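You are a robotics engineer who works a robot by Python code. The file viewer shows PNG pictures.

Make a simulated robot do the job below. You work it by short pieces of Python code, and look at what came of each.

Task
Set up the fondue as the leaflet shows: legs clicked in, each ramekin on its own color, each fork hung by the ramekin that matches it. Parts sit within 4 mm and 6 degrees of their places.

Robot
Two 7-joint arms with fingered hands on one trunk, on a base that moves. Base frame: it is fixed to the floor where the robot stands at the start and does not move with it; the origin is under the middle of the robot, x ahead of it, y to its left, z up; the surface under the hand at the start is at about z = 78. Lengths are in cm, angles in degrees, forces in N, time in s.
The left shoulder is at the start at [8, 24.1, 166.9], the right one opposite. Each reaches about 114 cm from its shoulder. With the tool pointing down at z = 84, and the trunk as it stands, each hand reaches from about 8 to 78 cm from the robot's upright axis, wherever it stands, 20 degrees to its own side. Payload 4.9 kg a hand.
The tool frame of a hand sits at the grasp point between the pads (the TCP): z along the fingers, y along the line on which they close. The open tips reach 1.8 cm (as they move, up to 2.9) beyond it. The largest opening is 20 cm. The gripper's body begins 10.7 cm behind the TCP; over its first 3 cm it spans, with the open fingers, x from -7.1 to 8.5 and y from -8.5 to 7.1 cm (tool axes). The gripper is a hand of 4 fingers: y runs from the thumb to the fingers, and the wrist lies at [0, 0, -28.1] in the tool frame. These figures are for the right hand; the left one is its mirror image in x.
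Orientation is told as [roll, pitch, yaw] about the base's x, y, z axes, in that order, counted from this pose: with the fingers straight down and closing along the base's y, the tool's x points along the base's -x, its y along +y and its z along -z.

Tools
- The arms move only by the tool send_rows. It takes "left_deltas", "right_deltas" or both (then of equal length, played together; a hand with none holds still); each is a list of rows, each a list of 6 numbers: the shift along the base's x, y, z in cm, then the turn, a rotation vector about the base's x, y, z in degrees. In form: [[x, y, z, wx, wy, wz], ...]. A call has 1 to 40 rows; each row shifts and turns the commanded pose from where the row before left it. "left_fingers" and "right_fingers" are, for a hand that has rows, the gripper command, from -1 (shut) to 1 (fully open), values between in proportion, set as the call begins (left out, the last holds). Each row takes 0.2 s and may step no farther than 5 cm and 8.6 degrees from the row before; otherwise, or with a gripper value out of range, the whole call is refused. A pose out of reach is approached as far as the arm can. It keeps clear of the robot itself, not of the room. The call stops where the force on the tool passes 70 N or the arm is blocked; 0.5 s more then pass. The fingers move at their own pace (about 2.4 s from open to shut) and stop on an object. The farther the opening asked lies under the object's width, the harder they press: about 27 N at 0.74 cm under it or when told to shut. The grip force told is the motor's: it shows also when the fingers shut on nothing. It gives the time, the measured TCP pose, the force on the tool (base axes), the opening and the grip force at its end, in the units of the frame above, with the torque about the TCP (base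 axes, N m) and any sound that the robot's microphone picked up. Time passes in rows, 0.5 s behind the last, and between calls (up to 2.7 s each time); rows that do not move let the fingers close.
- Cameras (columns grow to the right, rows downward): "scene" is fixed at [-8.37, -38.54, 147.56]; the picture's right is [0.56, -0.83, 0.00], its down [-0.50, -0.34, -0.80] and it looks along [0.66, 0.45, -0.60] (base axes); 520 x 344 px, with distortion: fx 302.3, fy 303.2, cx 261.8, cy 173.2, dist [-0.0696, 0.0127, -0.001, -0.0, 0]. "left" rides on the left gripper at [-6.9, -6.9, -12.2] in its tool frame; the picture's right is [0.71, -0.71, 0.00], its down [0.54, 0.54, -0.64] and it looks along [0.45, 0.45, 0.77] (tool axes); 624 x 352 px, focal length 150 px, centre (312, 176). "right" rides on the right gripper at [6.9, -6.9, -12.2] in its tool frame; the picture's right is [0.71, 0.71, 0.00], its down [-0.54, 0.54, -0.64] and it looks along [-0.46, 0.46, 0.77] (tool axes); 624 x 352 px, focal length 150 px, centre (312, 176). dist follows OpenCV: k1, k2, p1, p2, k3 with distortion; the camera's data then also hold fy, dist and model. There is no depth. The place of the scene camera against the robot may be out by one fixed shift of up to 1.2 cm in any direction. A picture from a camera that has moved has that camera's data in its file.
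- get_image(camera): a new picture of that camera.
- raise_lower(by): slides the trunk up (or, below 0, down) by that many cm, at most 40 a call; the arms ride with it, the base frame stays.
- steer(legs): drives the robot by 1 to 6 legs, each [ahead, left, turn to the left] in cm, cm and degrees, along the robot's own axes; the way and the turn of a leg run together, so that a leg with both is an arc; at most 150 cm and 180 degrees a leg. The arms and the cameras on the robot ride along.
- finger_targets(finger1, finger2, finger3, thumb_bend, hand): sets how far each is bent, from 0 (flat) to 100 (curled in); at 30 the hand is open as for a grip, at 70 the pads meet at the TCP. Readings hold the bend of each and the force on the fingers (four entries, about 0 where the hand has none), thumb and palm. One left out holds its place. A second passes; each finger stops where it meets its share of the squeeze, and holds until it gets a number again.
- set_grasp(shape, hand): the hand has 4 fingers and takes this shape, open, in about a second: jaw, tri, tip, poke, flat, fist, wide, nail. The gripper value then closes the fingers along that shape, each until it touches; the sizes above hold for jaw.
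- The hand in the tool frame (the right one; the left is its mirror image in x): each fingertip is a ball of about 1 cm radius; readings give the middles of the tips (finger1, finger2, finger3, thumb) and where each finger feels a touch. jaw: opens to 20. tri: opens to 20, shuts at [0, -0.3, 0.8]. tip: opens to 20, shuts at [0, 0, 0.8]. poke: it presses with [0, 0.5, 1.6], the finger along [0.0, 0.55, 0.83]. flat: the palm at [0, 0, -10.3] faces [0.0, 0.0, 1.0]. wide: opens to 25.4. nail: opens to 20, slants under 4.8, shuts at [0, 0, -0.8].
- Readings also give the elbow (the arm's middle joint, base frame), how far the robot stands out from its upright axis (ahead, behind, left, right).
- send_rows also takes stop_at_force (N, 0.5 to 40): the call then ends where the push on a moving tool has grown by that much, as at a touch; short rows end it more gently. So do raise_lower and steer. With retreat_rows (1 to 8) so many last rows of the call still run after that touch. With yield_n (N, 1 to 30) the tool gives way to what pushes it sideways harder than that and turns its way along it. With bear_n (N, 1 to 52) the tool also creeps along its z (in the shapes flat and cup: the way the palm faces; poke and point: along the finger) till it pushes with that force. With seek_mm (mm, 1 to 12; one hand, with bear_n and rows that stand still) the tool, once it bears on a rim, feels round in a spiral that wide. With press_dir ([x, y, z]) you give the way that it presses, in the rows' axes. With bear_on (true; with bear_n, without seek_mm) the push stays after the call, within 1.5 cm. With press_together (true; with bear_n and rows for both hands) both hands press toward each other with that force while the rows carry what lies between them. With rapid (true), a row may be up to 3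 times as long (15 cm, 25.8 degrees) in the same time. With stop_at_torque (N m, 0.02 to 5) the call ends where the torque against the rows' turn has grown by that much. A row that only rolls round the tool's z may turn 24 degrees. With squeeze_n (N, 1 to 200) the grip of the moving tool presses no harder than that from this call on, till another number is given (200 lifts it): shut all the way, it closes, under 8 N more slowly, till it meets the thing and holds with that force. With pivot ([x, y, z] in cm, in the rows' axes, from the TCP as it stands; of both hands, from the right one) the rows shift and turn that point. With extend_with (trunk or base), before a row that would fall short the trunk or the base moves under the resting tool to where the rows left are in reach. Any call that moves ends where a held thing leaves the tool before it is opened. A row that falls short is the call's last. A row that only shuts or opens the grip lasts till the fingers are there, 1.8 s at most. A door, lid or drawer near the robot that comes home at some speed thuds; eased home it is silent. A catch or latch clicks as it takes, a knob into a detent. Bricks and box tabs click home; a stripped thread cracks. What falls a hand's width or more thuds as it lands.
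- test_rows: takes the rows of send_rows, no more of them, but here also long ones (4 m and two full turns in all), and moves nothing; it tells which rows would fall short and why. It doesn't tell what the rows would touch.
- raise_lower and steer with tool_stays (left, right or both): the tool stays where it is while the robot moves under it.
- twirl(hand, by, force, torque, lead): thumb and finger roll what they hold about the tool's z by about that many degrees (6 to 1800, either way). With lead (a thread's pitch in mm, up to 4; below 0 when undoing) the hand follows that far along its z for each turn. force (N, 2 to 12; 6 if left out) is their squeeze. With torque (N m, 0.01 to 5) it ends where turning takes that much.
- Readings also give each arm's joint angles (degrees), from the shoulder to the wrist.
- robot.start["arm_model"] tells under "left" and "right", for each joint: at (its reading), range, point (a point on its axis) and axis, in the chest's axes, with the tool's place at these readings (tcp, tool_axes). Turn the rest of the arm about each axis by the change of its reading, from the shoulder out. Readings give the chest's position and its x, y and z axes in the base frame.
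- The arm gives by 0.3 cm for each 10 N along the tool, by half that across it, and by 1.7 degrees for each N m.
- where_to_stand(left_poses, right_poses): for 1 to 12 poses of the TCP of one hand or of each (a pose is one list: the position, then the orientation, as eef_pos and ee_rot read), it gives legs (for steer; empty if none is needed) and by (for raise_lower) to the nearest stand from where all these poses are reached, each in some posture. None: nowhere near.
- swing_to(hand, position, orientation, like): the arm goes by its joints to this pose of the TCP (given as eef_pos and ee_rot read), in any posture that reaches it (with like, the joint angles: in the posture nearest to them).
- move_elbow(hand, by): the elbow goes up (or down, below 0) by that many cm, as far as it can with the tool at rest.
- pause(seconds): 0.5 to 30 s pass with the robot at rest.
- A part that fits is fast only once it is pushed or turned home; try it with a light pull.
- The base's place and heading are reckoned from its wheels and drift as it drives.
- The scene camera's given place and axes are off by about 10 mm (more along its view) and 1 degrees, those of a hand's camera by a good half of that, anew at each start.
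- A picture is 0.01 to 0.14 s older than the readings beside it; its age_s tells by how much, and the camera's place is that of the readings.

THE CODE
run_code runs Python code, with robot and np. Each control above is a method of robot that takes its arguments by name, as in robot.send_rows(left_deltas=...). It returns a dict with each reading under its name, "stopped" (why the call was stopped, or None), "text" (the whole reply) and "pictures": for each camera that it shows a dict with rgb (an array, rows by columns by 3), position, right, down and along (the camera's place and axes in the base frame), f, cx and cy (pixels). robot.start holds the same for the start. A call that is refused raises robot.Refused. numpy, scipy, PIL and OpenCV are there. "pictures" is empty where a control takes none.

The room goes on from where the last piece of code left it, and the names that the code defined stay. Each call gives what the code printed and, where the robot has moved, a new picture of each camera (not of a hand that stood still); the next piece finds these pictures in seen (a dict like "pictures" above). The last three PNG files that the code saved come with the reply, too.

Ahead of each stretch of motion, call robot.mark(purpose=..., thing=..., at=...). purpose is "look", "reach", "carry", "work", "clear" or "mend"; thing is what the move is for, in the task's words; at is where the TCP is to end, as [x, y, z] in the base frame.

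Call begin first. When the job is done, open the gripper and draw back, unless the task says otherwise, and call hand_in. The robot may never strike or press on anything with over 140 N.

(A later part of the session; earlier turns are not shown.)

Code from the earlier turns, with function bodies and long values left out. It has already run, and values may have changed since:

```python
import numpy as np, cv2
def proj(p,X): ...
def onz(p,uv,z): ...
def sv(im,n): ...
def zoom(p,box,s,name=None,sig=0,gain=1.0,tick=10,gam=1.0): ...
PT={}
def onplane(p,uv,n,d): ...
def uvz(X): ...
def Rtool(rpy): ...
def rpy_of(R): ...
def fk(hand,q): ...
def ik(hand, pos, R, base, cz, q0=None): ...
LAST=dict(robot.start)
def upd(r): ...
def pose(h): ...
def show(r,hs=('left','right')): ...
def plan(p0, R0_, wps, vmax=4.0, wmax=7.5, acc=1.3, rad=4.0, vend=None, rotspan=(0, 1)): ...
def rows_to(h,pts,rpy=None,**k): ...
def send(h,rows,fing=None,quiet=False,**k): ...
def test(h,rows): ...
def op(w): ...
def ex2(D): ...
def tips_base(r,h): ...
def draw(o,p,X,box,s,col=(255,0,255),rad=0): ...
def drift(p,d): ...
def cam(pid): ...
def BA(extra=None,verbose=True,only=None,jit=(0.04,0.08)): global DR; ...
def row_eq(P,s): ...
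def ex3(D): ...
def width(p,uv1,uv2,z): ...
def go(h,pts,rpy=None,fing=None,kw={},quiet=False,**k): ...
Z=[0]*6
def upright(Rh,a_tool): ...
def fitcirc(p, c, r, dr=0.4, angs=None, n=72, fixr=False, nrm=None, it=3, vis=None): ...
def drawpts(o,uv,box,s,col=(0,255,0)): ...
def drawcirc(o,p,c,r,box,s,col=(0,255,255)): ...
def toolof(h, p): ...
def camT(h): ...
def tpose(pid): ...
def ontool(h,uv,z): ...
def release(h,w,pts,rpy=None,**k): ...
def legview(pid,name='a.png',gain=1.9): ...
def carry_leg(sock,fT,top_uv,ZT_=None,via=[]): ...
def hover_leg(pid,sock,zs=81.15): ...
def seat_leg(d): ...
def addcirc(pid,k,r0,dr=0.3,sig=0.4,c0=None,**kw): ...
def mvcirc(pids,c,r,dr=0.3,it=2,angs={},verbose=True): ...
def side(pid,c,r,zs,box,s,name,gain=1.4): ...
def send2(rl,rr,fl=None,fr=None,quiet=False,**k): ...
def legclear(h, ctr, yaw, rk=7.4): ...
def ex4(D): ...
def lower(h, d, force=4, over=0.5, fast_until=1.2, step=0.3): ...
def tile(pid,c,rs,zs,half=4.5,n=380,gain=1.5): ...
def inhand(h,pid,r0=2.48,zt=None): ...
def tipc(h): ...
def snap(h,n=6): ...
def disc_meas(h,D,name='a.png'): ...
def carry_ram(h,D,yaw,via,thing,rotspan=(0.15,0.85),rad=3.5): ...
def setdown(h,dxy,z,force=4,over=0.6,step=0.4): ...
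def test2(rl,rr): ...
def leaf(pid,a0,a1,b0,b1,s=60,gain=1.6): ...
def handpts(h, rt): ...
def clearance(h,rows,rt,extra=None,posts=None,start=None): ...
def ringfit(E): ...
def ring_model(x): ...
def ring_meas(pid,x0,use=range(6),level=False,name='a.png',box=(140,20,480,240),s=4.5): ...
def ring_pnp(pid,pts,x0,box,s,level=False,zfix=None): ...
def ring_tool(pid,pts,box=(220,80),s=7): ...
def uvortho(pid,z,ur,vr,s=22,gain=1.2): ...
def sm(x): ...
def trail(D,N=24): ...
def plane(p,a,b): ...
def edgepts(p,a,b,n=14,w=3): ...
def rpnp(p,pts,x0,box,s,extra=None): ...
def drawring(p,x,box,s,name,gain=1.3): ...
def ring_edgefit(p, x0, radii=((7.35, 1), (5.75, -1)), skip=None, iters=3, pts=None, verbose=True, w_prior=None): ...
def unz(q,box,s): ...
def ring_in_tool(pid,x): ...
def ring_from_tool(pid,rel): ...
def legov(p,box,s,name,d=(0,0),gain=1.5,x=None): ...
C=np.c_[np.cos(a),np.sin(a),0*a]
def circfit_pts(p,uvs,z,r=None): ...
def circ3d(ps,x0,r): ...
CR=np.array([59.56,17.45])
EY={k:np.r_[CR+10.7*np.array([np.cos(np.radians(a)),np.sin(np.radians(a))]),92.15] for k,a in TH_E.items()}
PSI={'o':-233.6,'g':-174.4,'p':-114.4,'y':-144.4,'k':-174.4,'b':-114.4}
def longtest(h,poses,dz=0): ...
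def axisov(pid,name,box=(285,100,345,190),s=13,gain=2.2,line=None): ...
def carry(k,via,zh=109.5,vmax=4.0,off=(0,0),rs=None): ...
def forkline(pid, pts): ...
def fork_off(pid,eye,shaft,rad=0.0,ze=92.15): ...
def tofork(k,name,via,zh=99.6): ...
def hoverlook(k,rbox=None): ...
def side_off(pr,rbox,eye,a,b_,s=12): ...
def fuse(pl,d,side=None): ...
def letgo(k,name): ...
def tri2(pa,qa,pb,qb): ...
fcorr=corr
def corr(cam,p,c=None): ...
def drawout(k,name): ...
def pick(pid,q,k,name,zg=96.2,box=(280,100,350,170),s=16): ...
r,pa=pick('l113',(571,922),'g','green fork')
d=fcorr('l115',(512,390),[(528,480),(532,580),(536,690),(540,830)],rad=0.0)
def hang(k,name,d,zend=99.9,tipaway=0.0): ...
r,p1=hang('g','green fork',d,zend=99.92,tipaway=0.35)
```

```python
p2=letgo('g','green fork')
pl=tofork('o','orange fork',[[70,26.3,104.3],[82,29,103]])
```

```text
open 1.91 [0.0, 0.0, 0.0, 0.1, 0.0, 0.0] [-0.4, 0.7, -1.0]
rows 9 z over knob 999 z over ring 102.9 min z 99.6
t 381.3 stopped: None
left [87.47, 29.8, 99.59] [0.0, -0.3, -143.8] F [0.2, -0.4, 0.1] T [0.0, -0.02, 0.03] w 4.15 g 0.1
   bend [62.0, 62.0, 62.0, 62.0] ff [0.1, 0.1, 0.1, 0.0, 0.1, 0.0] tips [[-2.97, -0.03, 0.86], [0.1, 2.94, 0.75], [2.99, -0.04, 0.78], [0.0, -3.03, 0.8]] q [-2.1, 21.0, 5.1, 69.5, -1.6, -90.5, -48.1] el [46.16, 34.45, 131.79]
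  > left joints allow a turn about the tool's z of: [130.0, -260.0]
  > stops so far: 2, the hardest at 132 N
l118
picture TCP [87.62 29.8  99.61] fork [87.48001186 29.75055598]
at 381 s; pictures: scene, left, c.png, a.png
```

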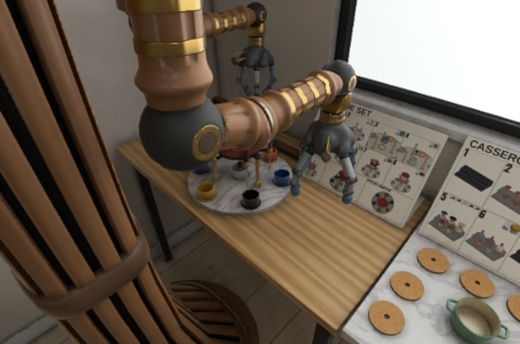

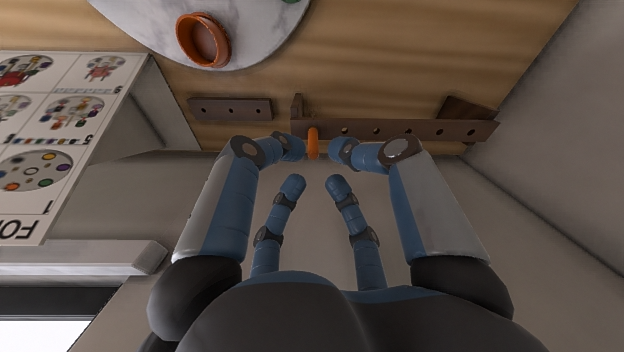

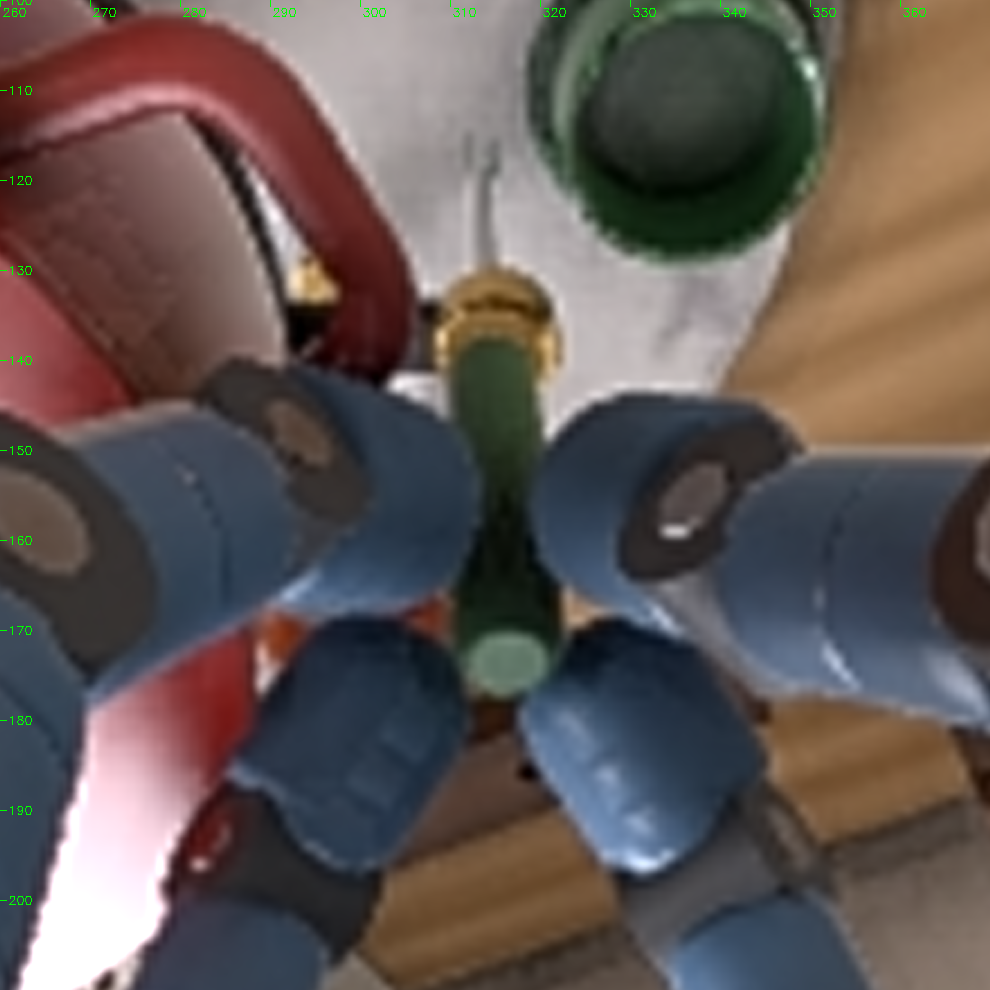

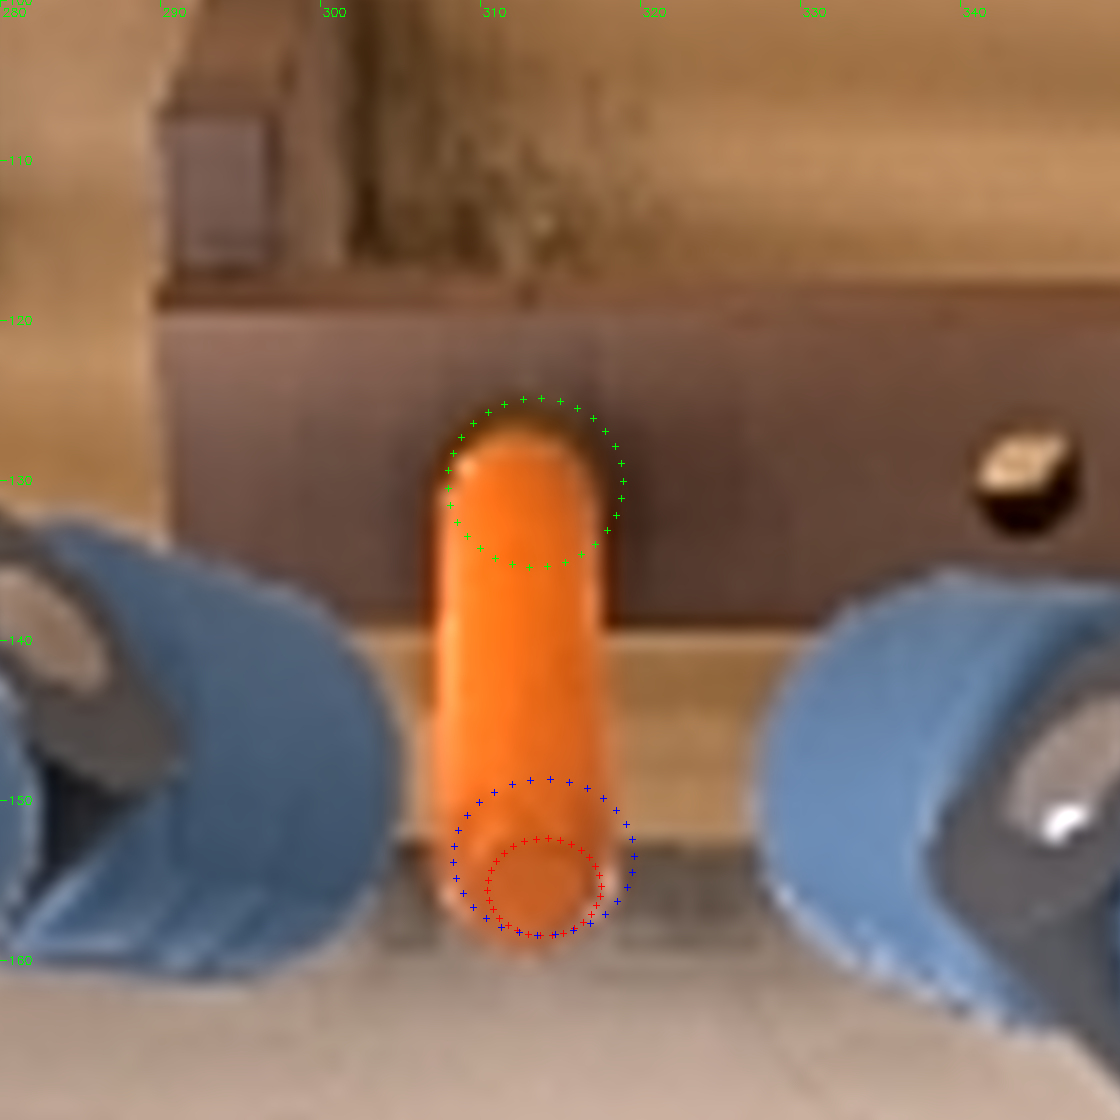

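```python
PSI['o']=-144.4
r,pa=pick('l118',(529,895),'o','orange fork')
if not r['stopped'] and r['left_finger forces'][1]>5:
    rl=carry('o',[[82,26,110.2],[74,18.5,110.2]],off=(0.0,-0.1))
    test2(rl,[Z]*len(rl))
    r=send('left',rl)
    pl=snap('left',12); print(pl); axisov(pl,'a.png',box=(285,95,345,160),s=18,gain=1.5)
    axisov(pa,'b.png',box=(298,108,332,186),s=13,gain=2.2)
```

```text
shift [-0.13 -0.22] dz -3.4
grip at [87.33, 29.61, 96.08] w 1.03 [6.3, 7.3, 5.8, 0.0, 6.7, 0.0] F [0.4, 0.1, 0.9]
out [87.29, 29.52, 106.7] None [7.8, 8.2, 6.2, 0.0, 7.7, 0.0] 1.01
rows 9 min r 10.7 handles 13.4 hung 10.3 rack forks 99 min z near ring 109.5
9 min gap 36.6 every row is in reach
t 391.5 stopped: None
left [70.06, 15.69, 109.48] [0.0, -0.1, -143.9] F [0.4, -0.8, 0.1] T [-0.01, 0.01, 0.01] w 1.06 g 9.7
   bend [69.0, 69.0, 69.0, 67.0] ff [9.6, 10.4, 8.0, 0.0, 10.3, 0.0] tips [[-1.39, -0.1, 0.78], [0.03, 1.28, 0.76], [1.41, -0.1, 0.72], [0.0, -1.51, 0.8]] q [-15.6, 5.3, -2.7, 104.3, 0.4, -109.5, -26.9] el [33.98, 34.09, 127.9]
  > left_touch: [[-0.74, 0.02, 0.84], [-0.02, 0.56, 0.73], [0.69, -0.06, 0.75], [0.08, -0.83, 0.75]]
  > left joints allow a turn about the tool's z of: [140.0, -200.0]
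  > stops so far: 2, the hardest at 132 N
l120
at 392 s; pictures: scene, left, a.png, b.png
```

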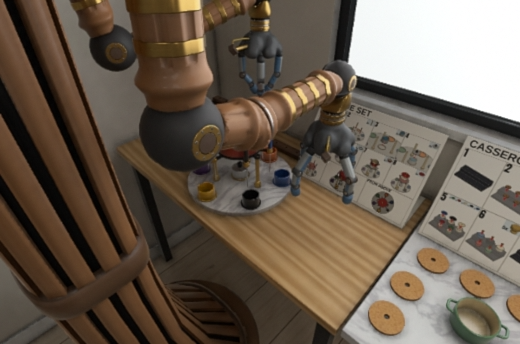

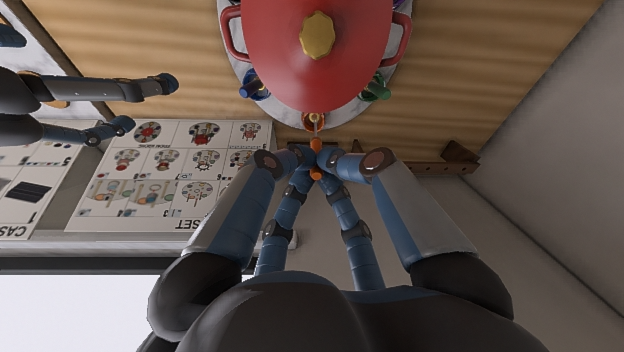

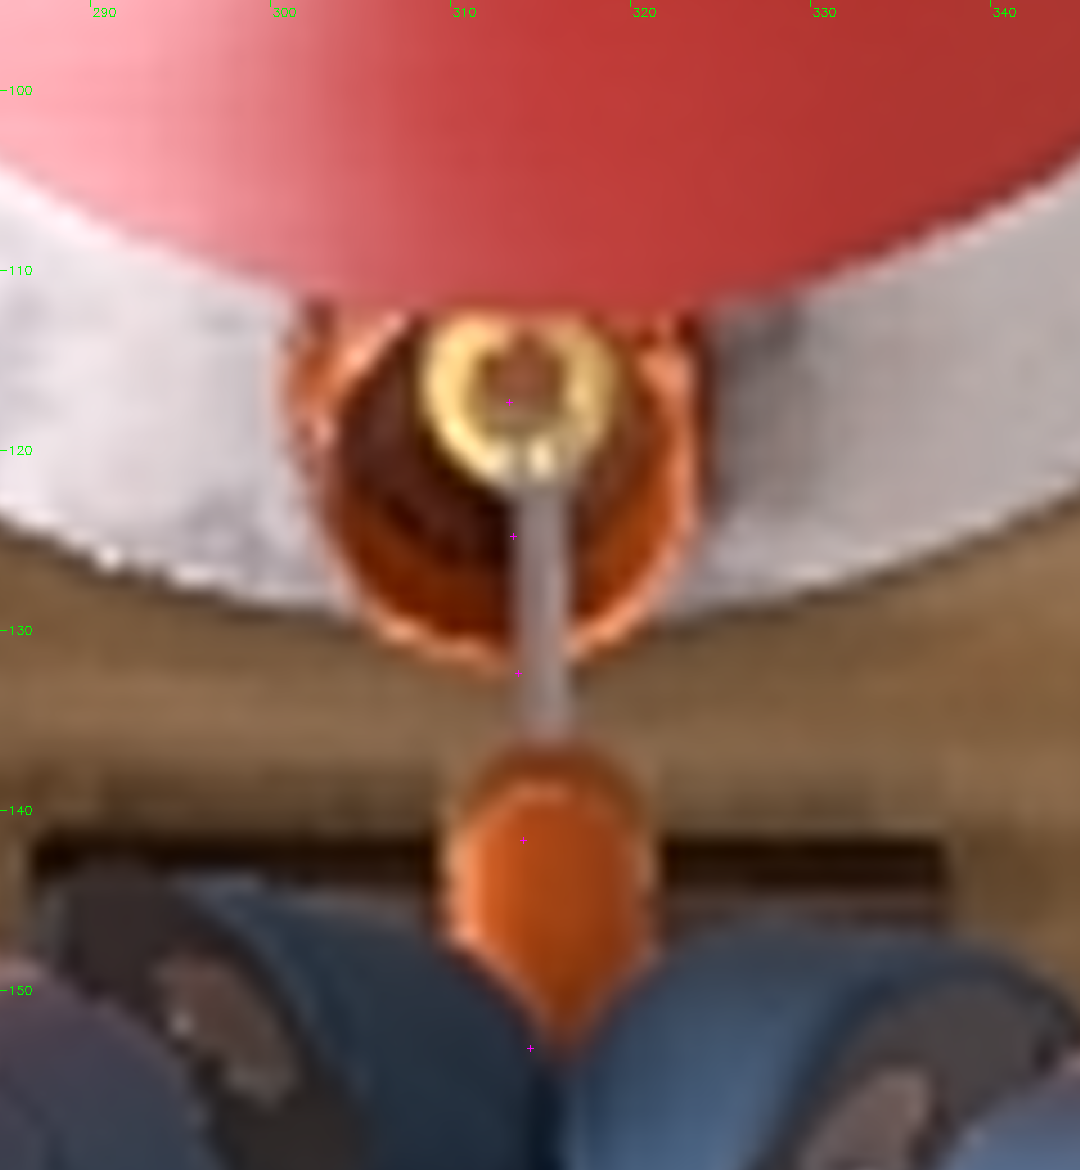

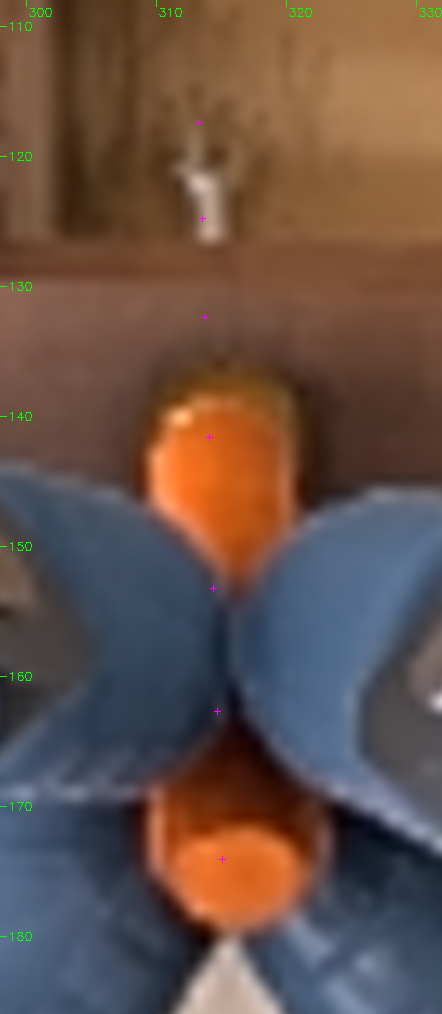

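```python
b=(285,95,345,160)
d=fcorr('l120',(518,387),[(539,470),(541,540),(543,620),(546,710),(550,830)],rad=0.05); print(d)
assert np.linalg.norm(d)<0.7
r,p1=hang('o','orange fork',d,zend=99.85)
```

```text
eyelet in tool [ 0.   -0.01 17.31] shaft [[14.92, 0.19], [13.12, 0.18], [11.28, 0.17], [9.44, 0.16], [7.3, 0.15]] need lat -0.19 away -0.06 base [-0.08 -0.18  0.  ]
[-0.07093881 -0.18470139]
down [70.08, 15.48, 99.85] [0.0, -0.2, -143.9] None [0.6, 0.3, 0.1] [9.4, 9.8, 8.1, 0.0, 10.4, 0.0]
at 397 s; pictures: scene, left, a.png
```

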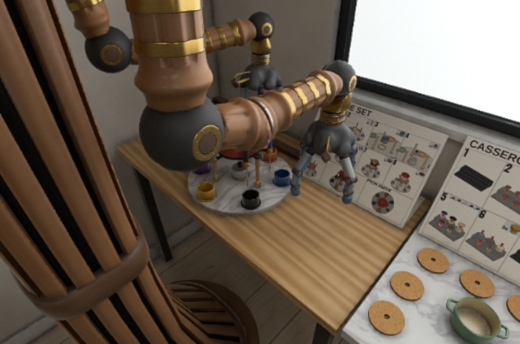

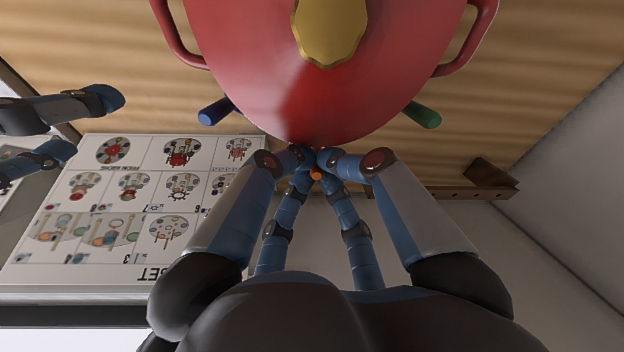

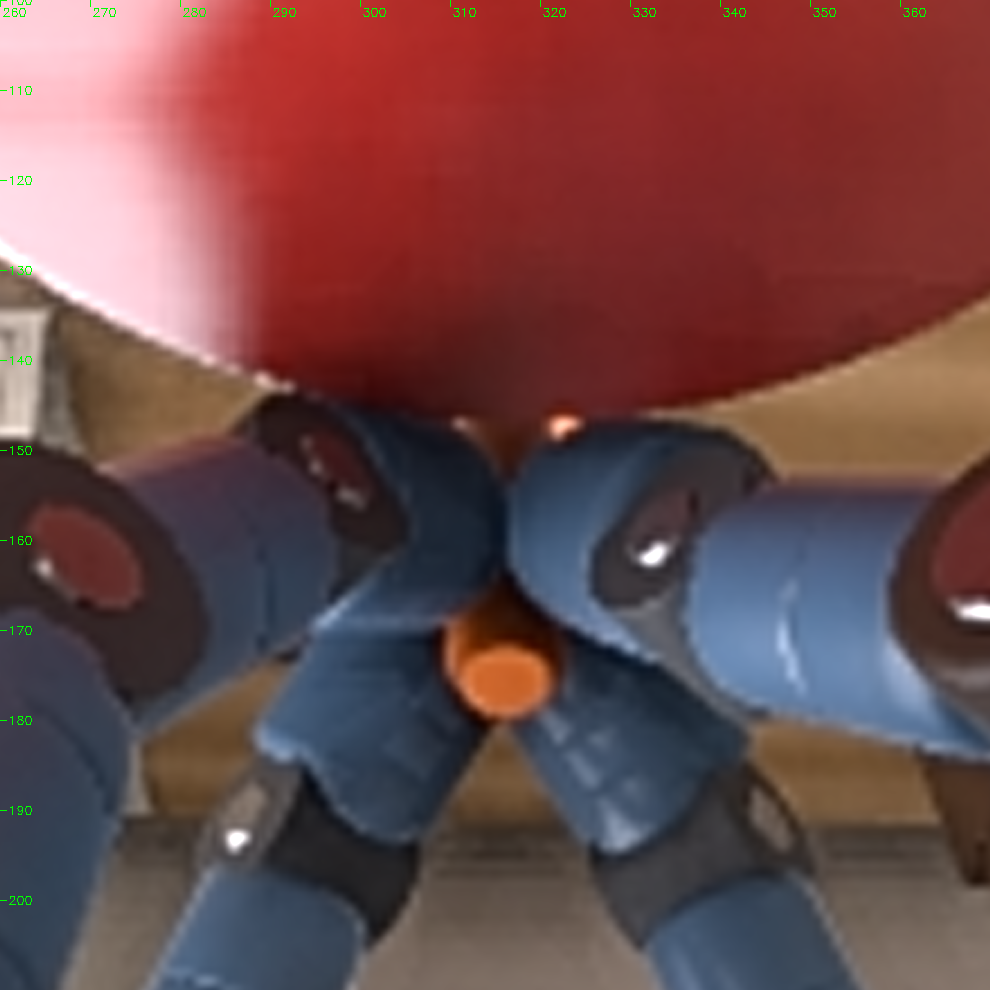

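```python
pid=snap('scene',24); ps=cam(pid); bs=(235,125,305,195); o=zoom(ps,bs,16,gain=1.7)
e=EY['o']; draw(o,ps,np.array([[e[0],e[1],z] for z in (83.3,86,89,92.15)]),bs,16,col=(0,255,0)); sv(o,'a.png')
pr=snap('right',10); p=cam(pr); br=(330,150,480,290); o=zoom(p,br,8,gain=1.5)
draw(o,p,np.array([[e[0],e[1],z] for z in (83.3,86,89,92.15,96,99.6)]),br,8,col=(0,255,0)); sv(o,'b.png')
sv(np.hstack([np.array(axisov(q,None,box=(300,140,332,186),s=16,gain=1.8)) for q in ('l120',p1)]),'c.png')
```

```text
at 397 s; pictures: a.png, b.png, c.png
```

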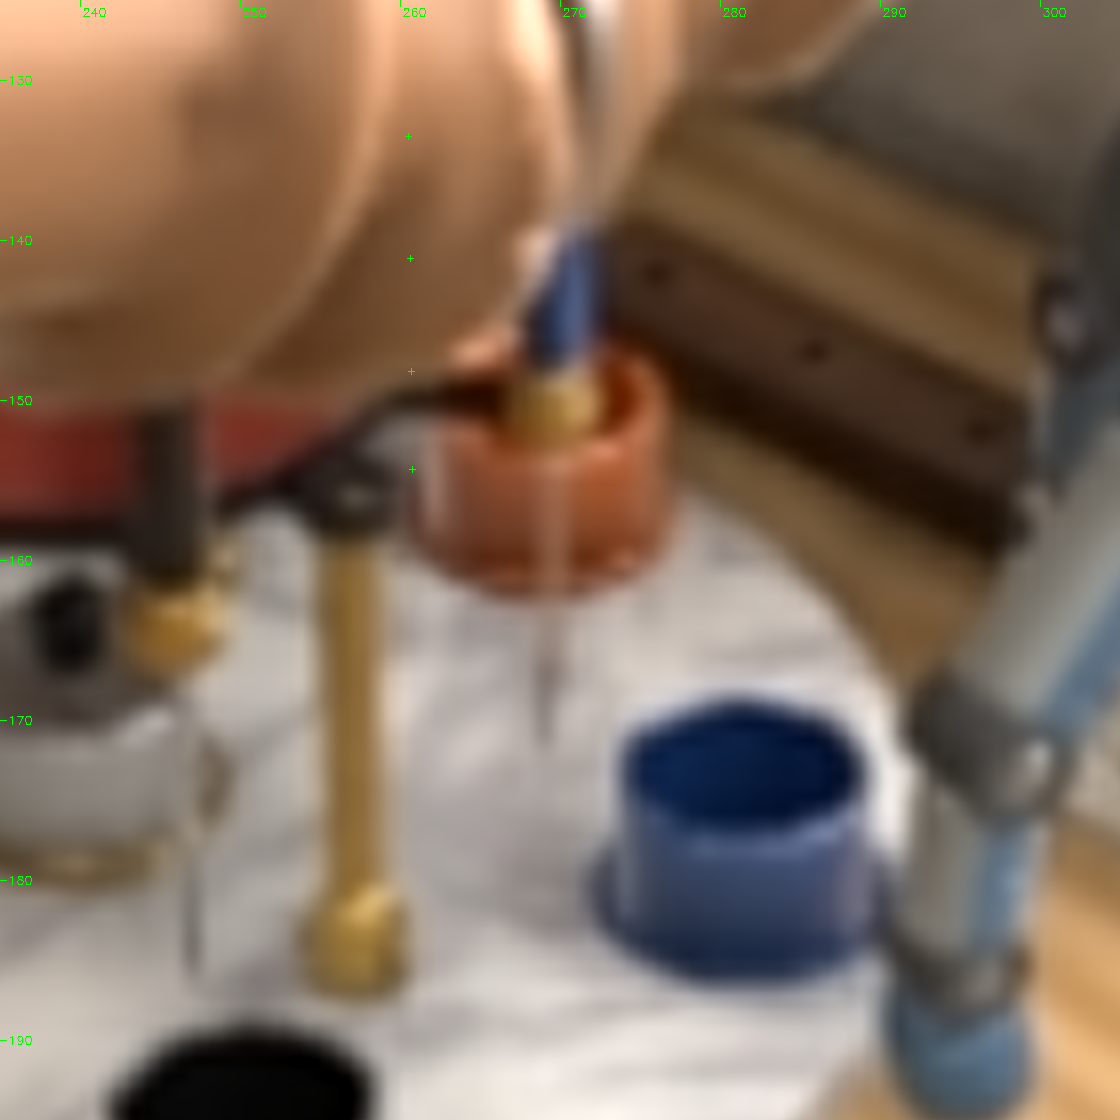

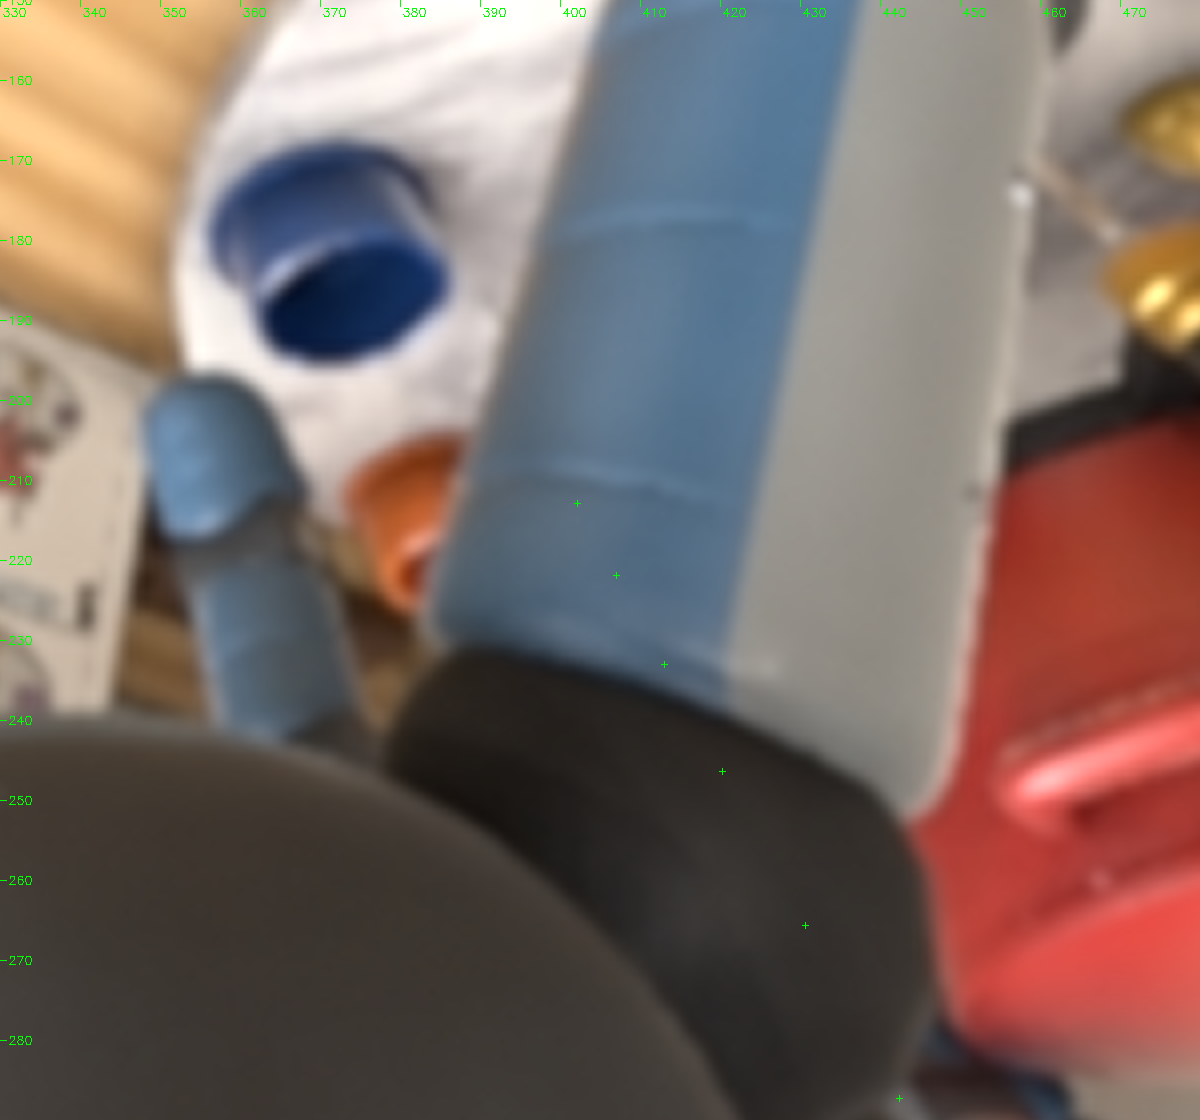

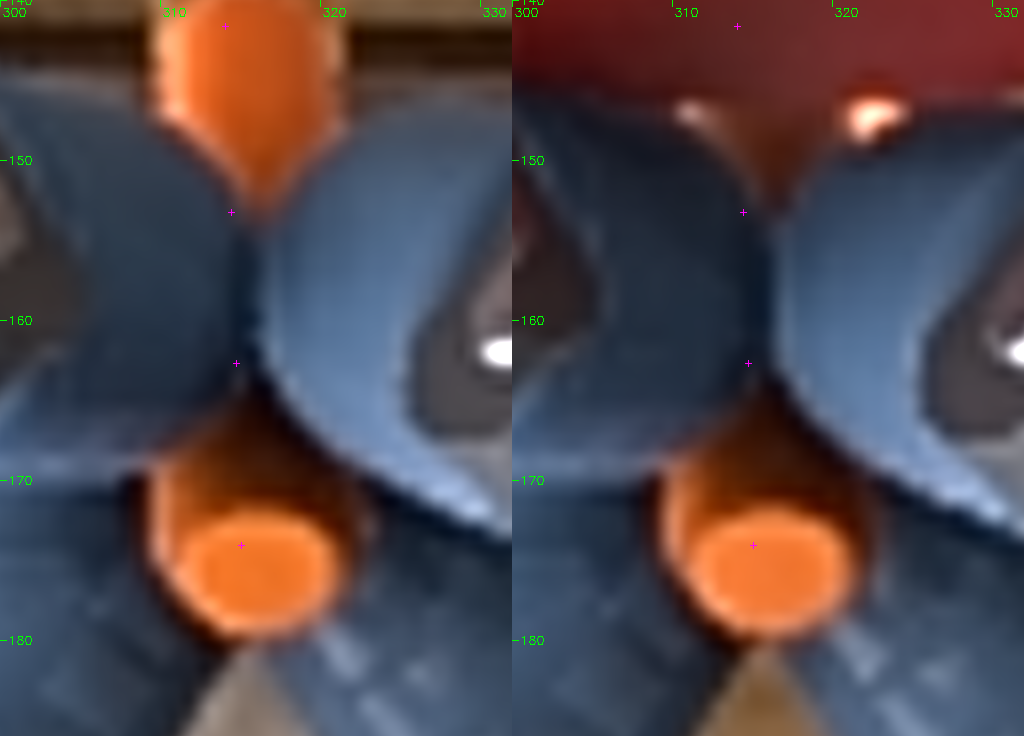

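```python
p2=letgo('o','orange fork')
r=send('left',[[0,0,0.5,0,0,0],[0,0,1.3,0,0,0],[0,0,1.6,0,0,0]],quiet=True)
PL=np.array(LAST['left_eef_pos']); PR=np.array(LAST['right_eef_pos'])
rl=rows_to('left',[PL+[0,1,5],[70,27,111]],[0,0,-144],vmax=4)
rr=rows_to('right',[[48,-33,100]],[0,0,-25],vmax=4)
n=max(len(rl),len(rr)); rl=list(rl)+[Z]*(n-len(rl)); rr=list(rr)+[Z]*(n-len(rr))
test2(rl,rr)
robot.mark(purpose='clear',thing='fondue set',at=[70,27,111])
r=send2(rl,rr,fl=op(16))
plF=snap('left',12); prF=snap('right',12); print(plF,prF)
zoom(cam(plF),(130,0,400,200),6,name='a.png',gain=1.4)
pid=snap('scene',24); zoom(cam(pid),(170,95,320,225),9,name='b.png',gain=1.5)
```

```text
open 1.84 [0.0, 0.0, 0.1, 0.0, 0.0, 0.1] [0.7, -0.2, 0.6]
9 min gap 35.0 every row is in reach
t 401.5 stopped: None
left [70.04, 27.13, 110.8] [-0.1, 0.3, -144.0] F [-0.3, 0.7, 0.0] T [0.02, 0.03, 0.0] w 15.74 g 0.1
   bend [38.0, 38.0, 38.0, 39.0] ff [0.0, 0.0, 0.0, 0.0, 0.1, 0.1] tips [[-8.92, -0.05, 0.9], [-0.01, 8.94, 0.86], [9.03, 0.03, 0.8], [-0.02, -8.96, 0.76]] q [-7.9, 0.7, 2.9, 111.6, -0.3, -112.2, -40.5] el [31.04, 36.66, 127.42]
right [47.95, -32.91, 100.04] [-0.2, 0.0, -24.9] F [-0.1, -0.5, -0.2] T [0.01, 0.02, -0.02] w 16.42 g 0.1
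   bend [37.0, 37.0, 37.0, 37.0] ff [0.0, 0.1, 0.1, 0.0, 0.0, 0.0] tips [[9.19, -0.03, 0.75], [-0.05, 9.17, 0.74], [-9.18, 0.02, 0.8], [0.03, -9.19, 0.77]] q [3.2, -12.9, 21.7, 108.8, 4.6, -96.6, -97.5] el [12.96, -9.97, 127.63]
  > left joints allow a turn about the tool's z of: [130.0, -210.0]
  > right joints allow a turn about the tool's z of: [280.0, -80.0]
  > stops so far: 2, the hardest at 132 N
l125 r126
at 402 s; pictures: scene, right, left, c.png, a.png, b.png
```

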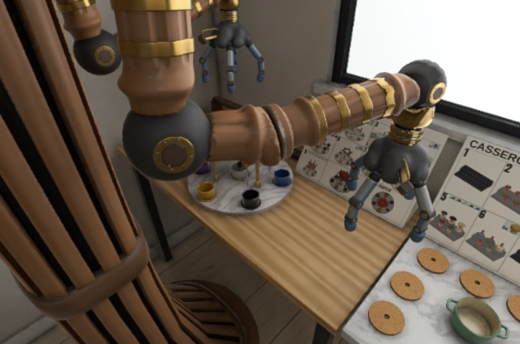

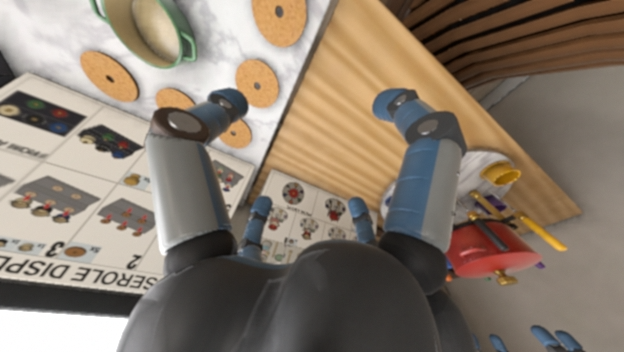

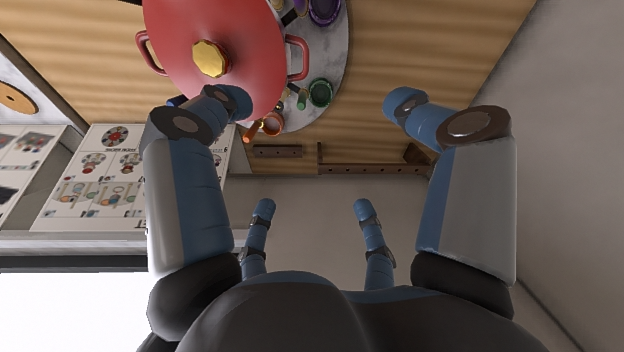

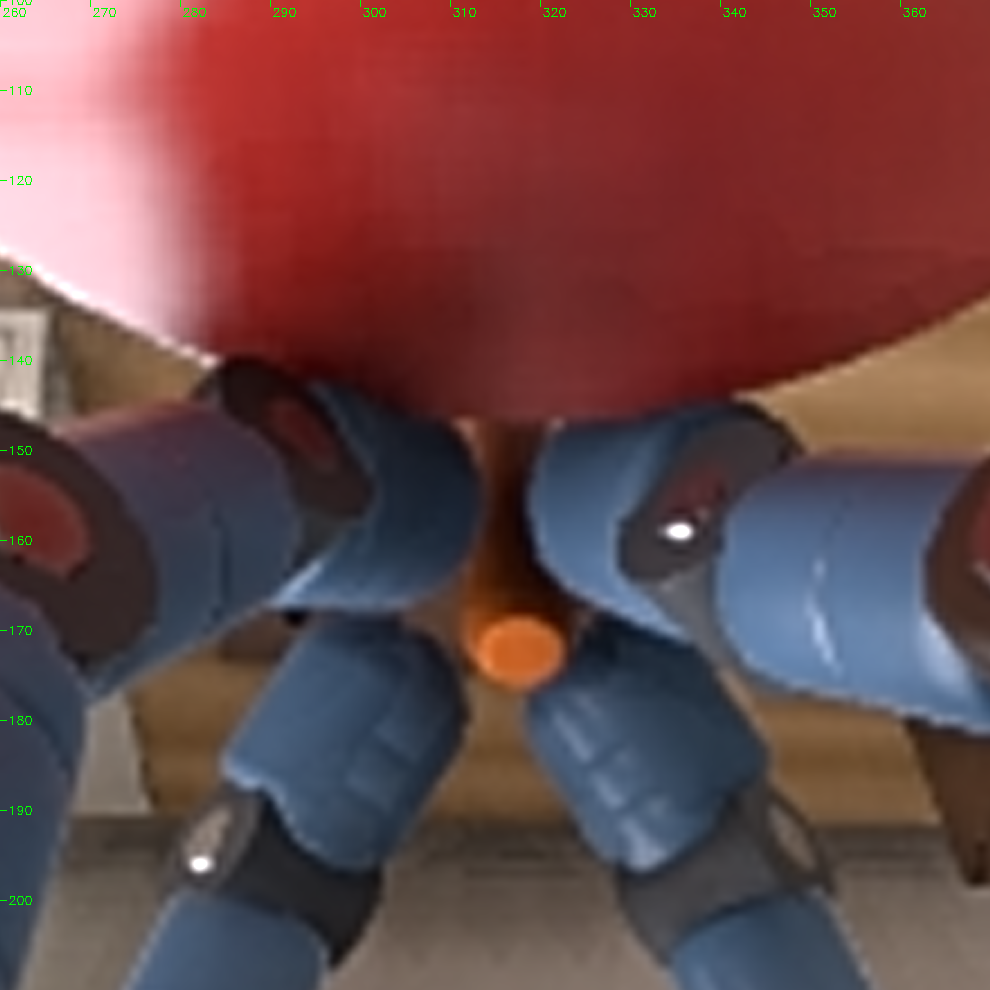

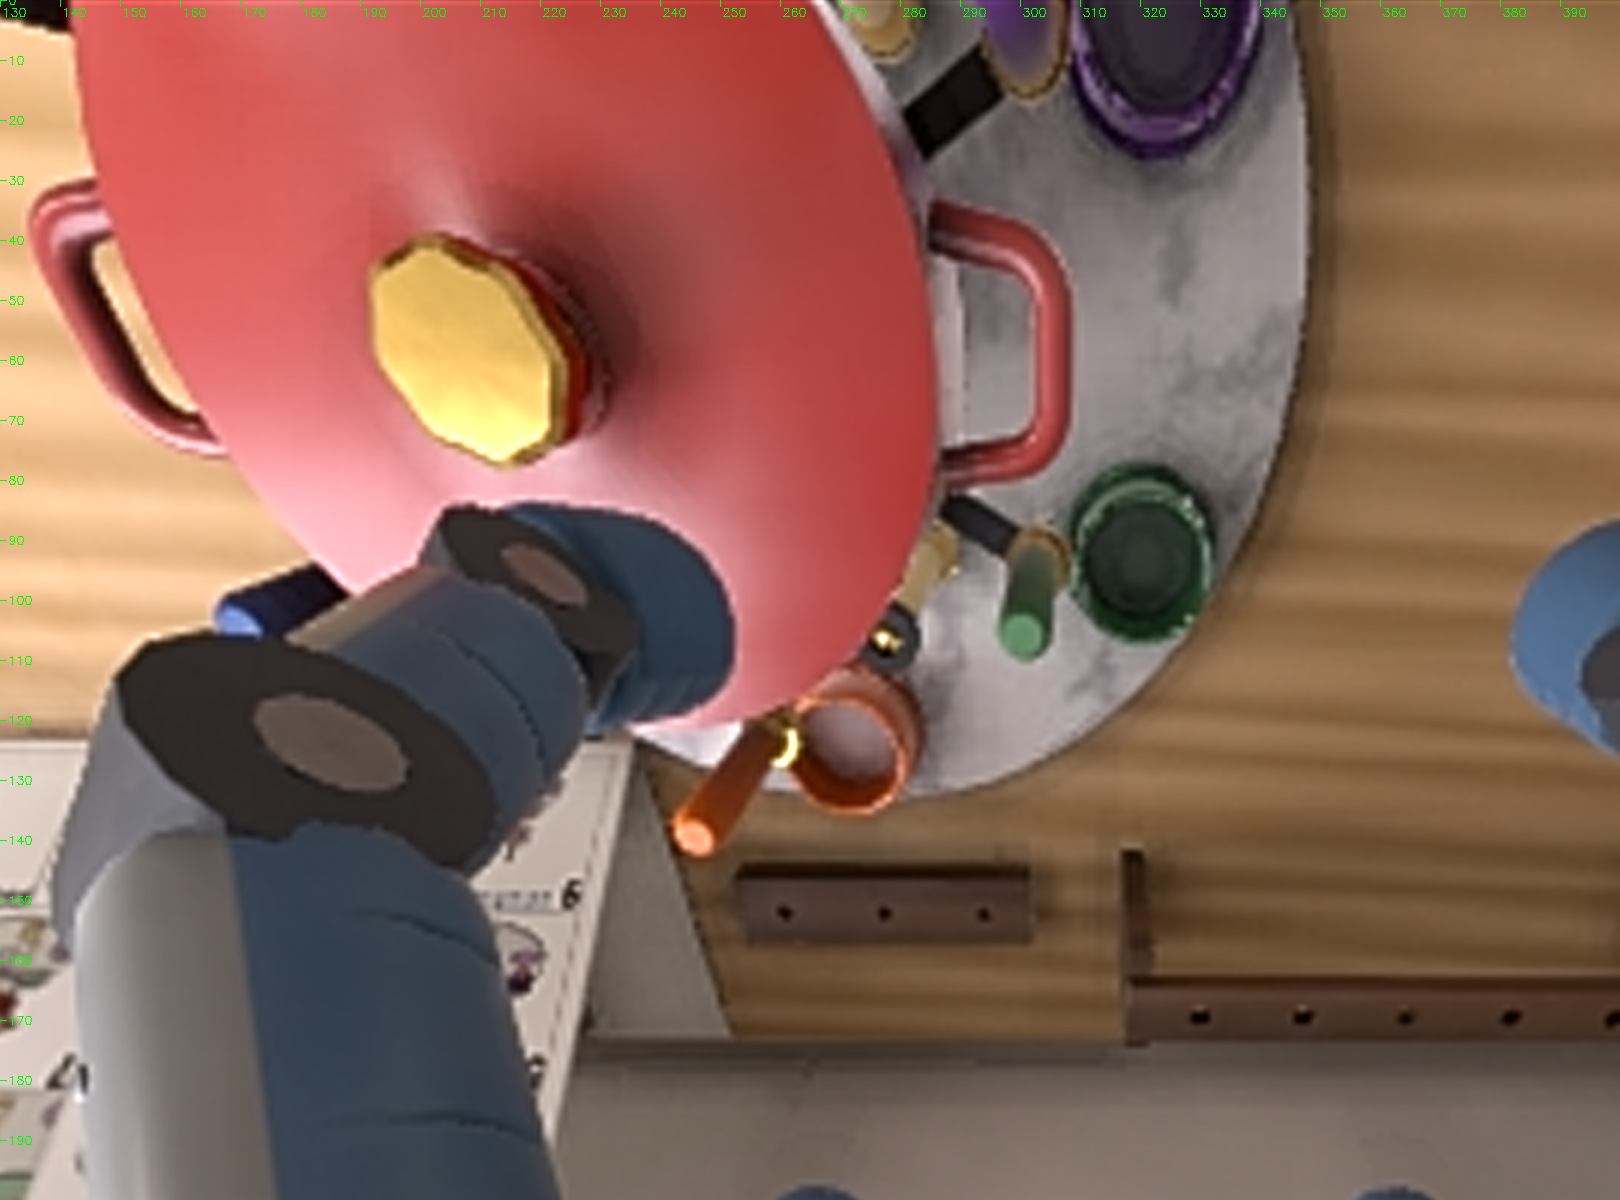

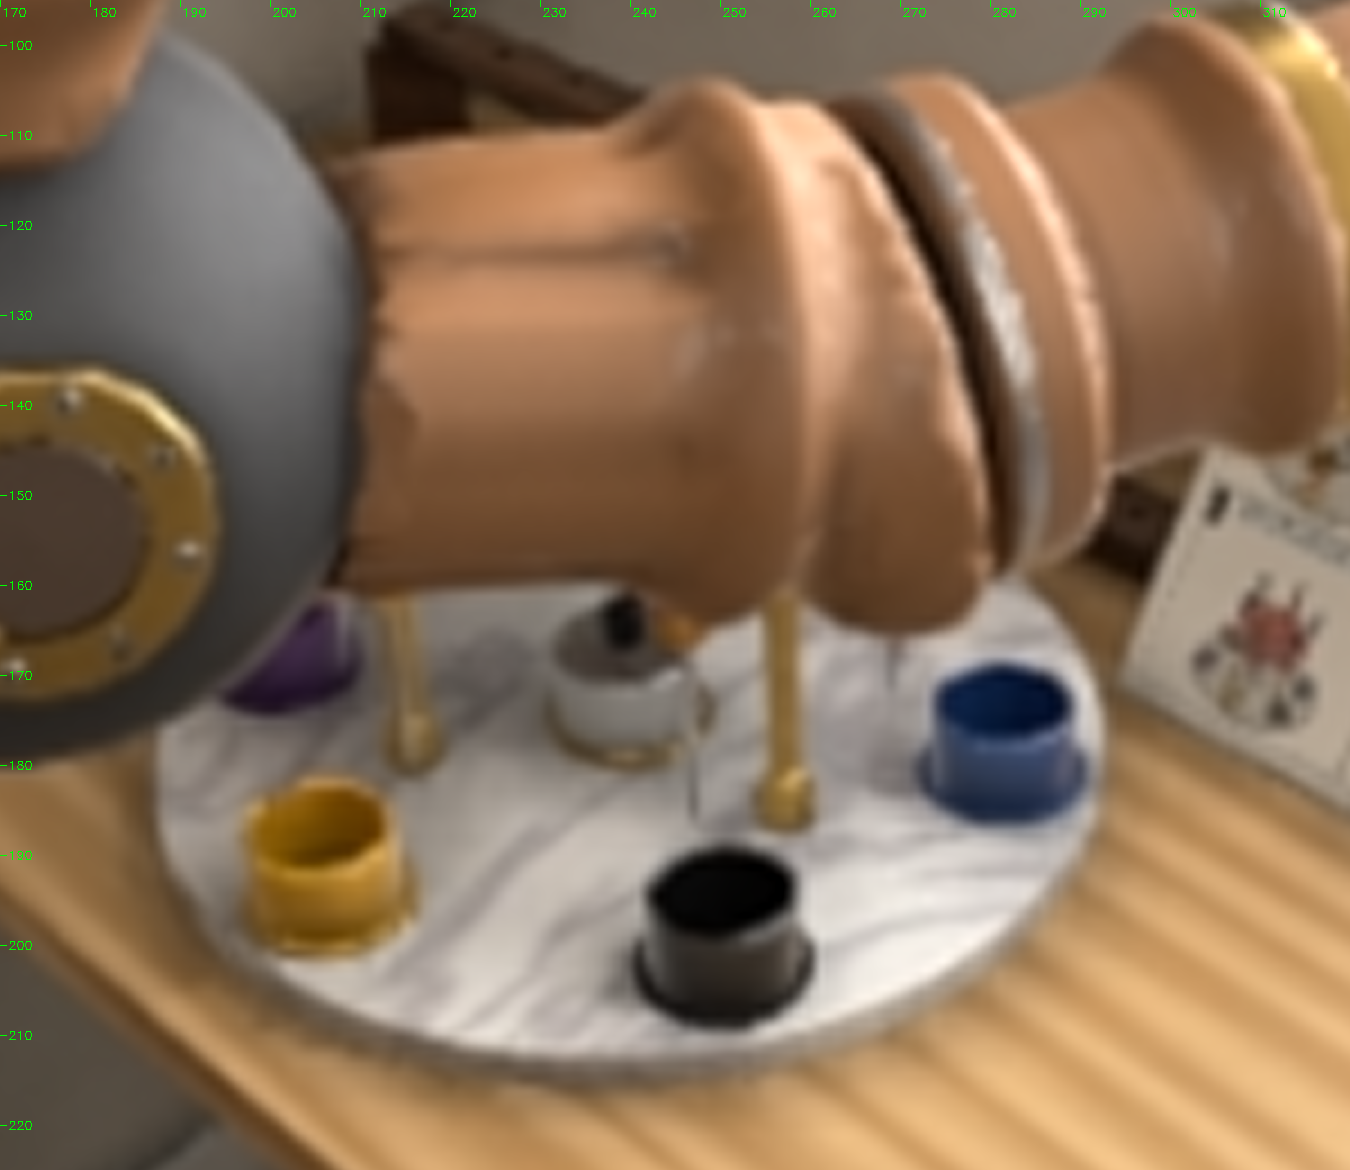

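```python
rl=rows_to('left',[[47,43,110]],[0,0,-197],vmax=4); test('left',rl)
robot.mark(purpose='clear',thing='fondue set',at=[47,43,110])
r=send('left',rl,fing=1)
plG=snap('left',16); print(plG)
p=cam(plG); uv=np.ravel(proj(p,np.r_[CR,88])); bx=(int(uv[0])-85,int(uv[1])-80,int(uv[0])+85,int(uv[1])+70)
zoom(p,bx,8,name='a.png',gain=1.6)
o=zoom(p,bx,8,gain=1.6)
for k,e in EY.items():
    draw(o,p,np.array([[e[0],e[1],z] for z in (83,92.15,96,99.7)]),bx,8,col=(0,255,0))
draw(o,p,np.r_[CR,99.45]+C*7.75,bx,8,col=(0,255,255))
for k in 'ogpykb': draw(o,p,np.r_[np.array(PT['D'+k])[:2],82.9]+C[::3]*2.5,bx,8,col=(255,0,255))
sv(o,'b.png')
A=np.array(zoom(cam('l106'),(150,80,240,155),11,gain=1.3))[::-1,::-1]; B=np.array(zoom(cam('l111'),(20,90,110,165),11,gain=1.3))[::-1,::-1]
sv(np.ascontiguousarray(np.hstack([A,B])),'c.png')
```

```text
11 every row is in reach
left fingertips at the last pose, as now bent (base frame): [[38.5, 45.7, 109.2], [44.3, 34.5, 109.3], [55.6, 40.4, 109.3], [49.6, 51.5, 109.3]]
t 404.0 stopped: None
left [46.91, 43.09, 110.11] [0.3, 0.0, 162.8] F [0.2, -0.5, 0.2] T [-0.02, 0.01, 0.04] w 19.93 g 0.1
   bend [30.0, 30.0, 30.0, 30.0] ff [0.1, 0.0, 0.0, 0.0, 0.0, 0.0] tips [[-10.88, -0.01, 0.8], [-0.05, 10.98, 0.77], [11.06, -0.01, 0.73], [-0.02, -11.03, 0.97]] q [-11.9, -35.2, 20.3, 136.3, 12.1, -102.6, -101.0] el [5.89, 46.92, 133.01]
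  > left joints allow a turn about the tool's z of: [120.0, -60.0]
  > stops so far: 2, the hardest at 132 N
l128
at 404 s; pictures: scene, left, a.png, b.png, c.png
```

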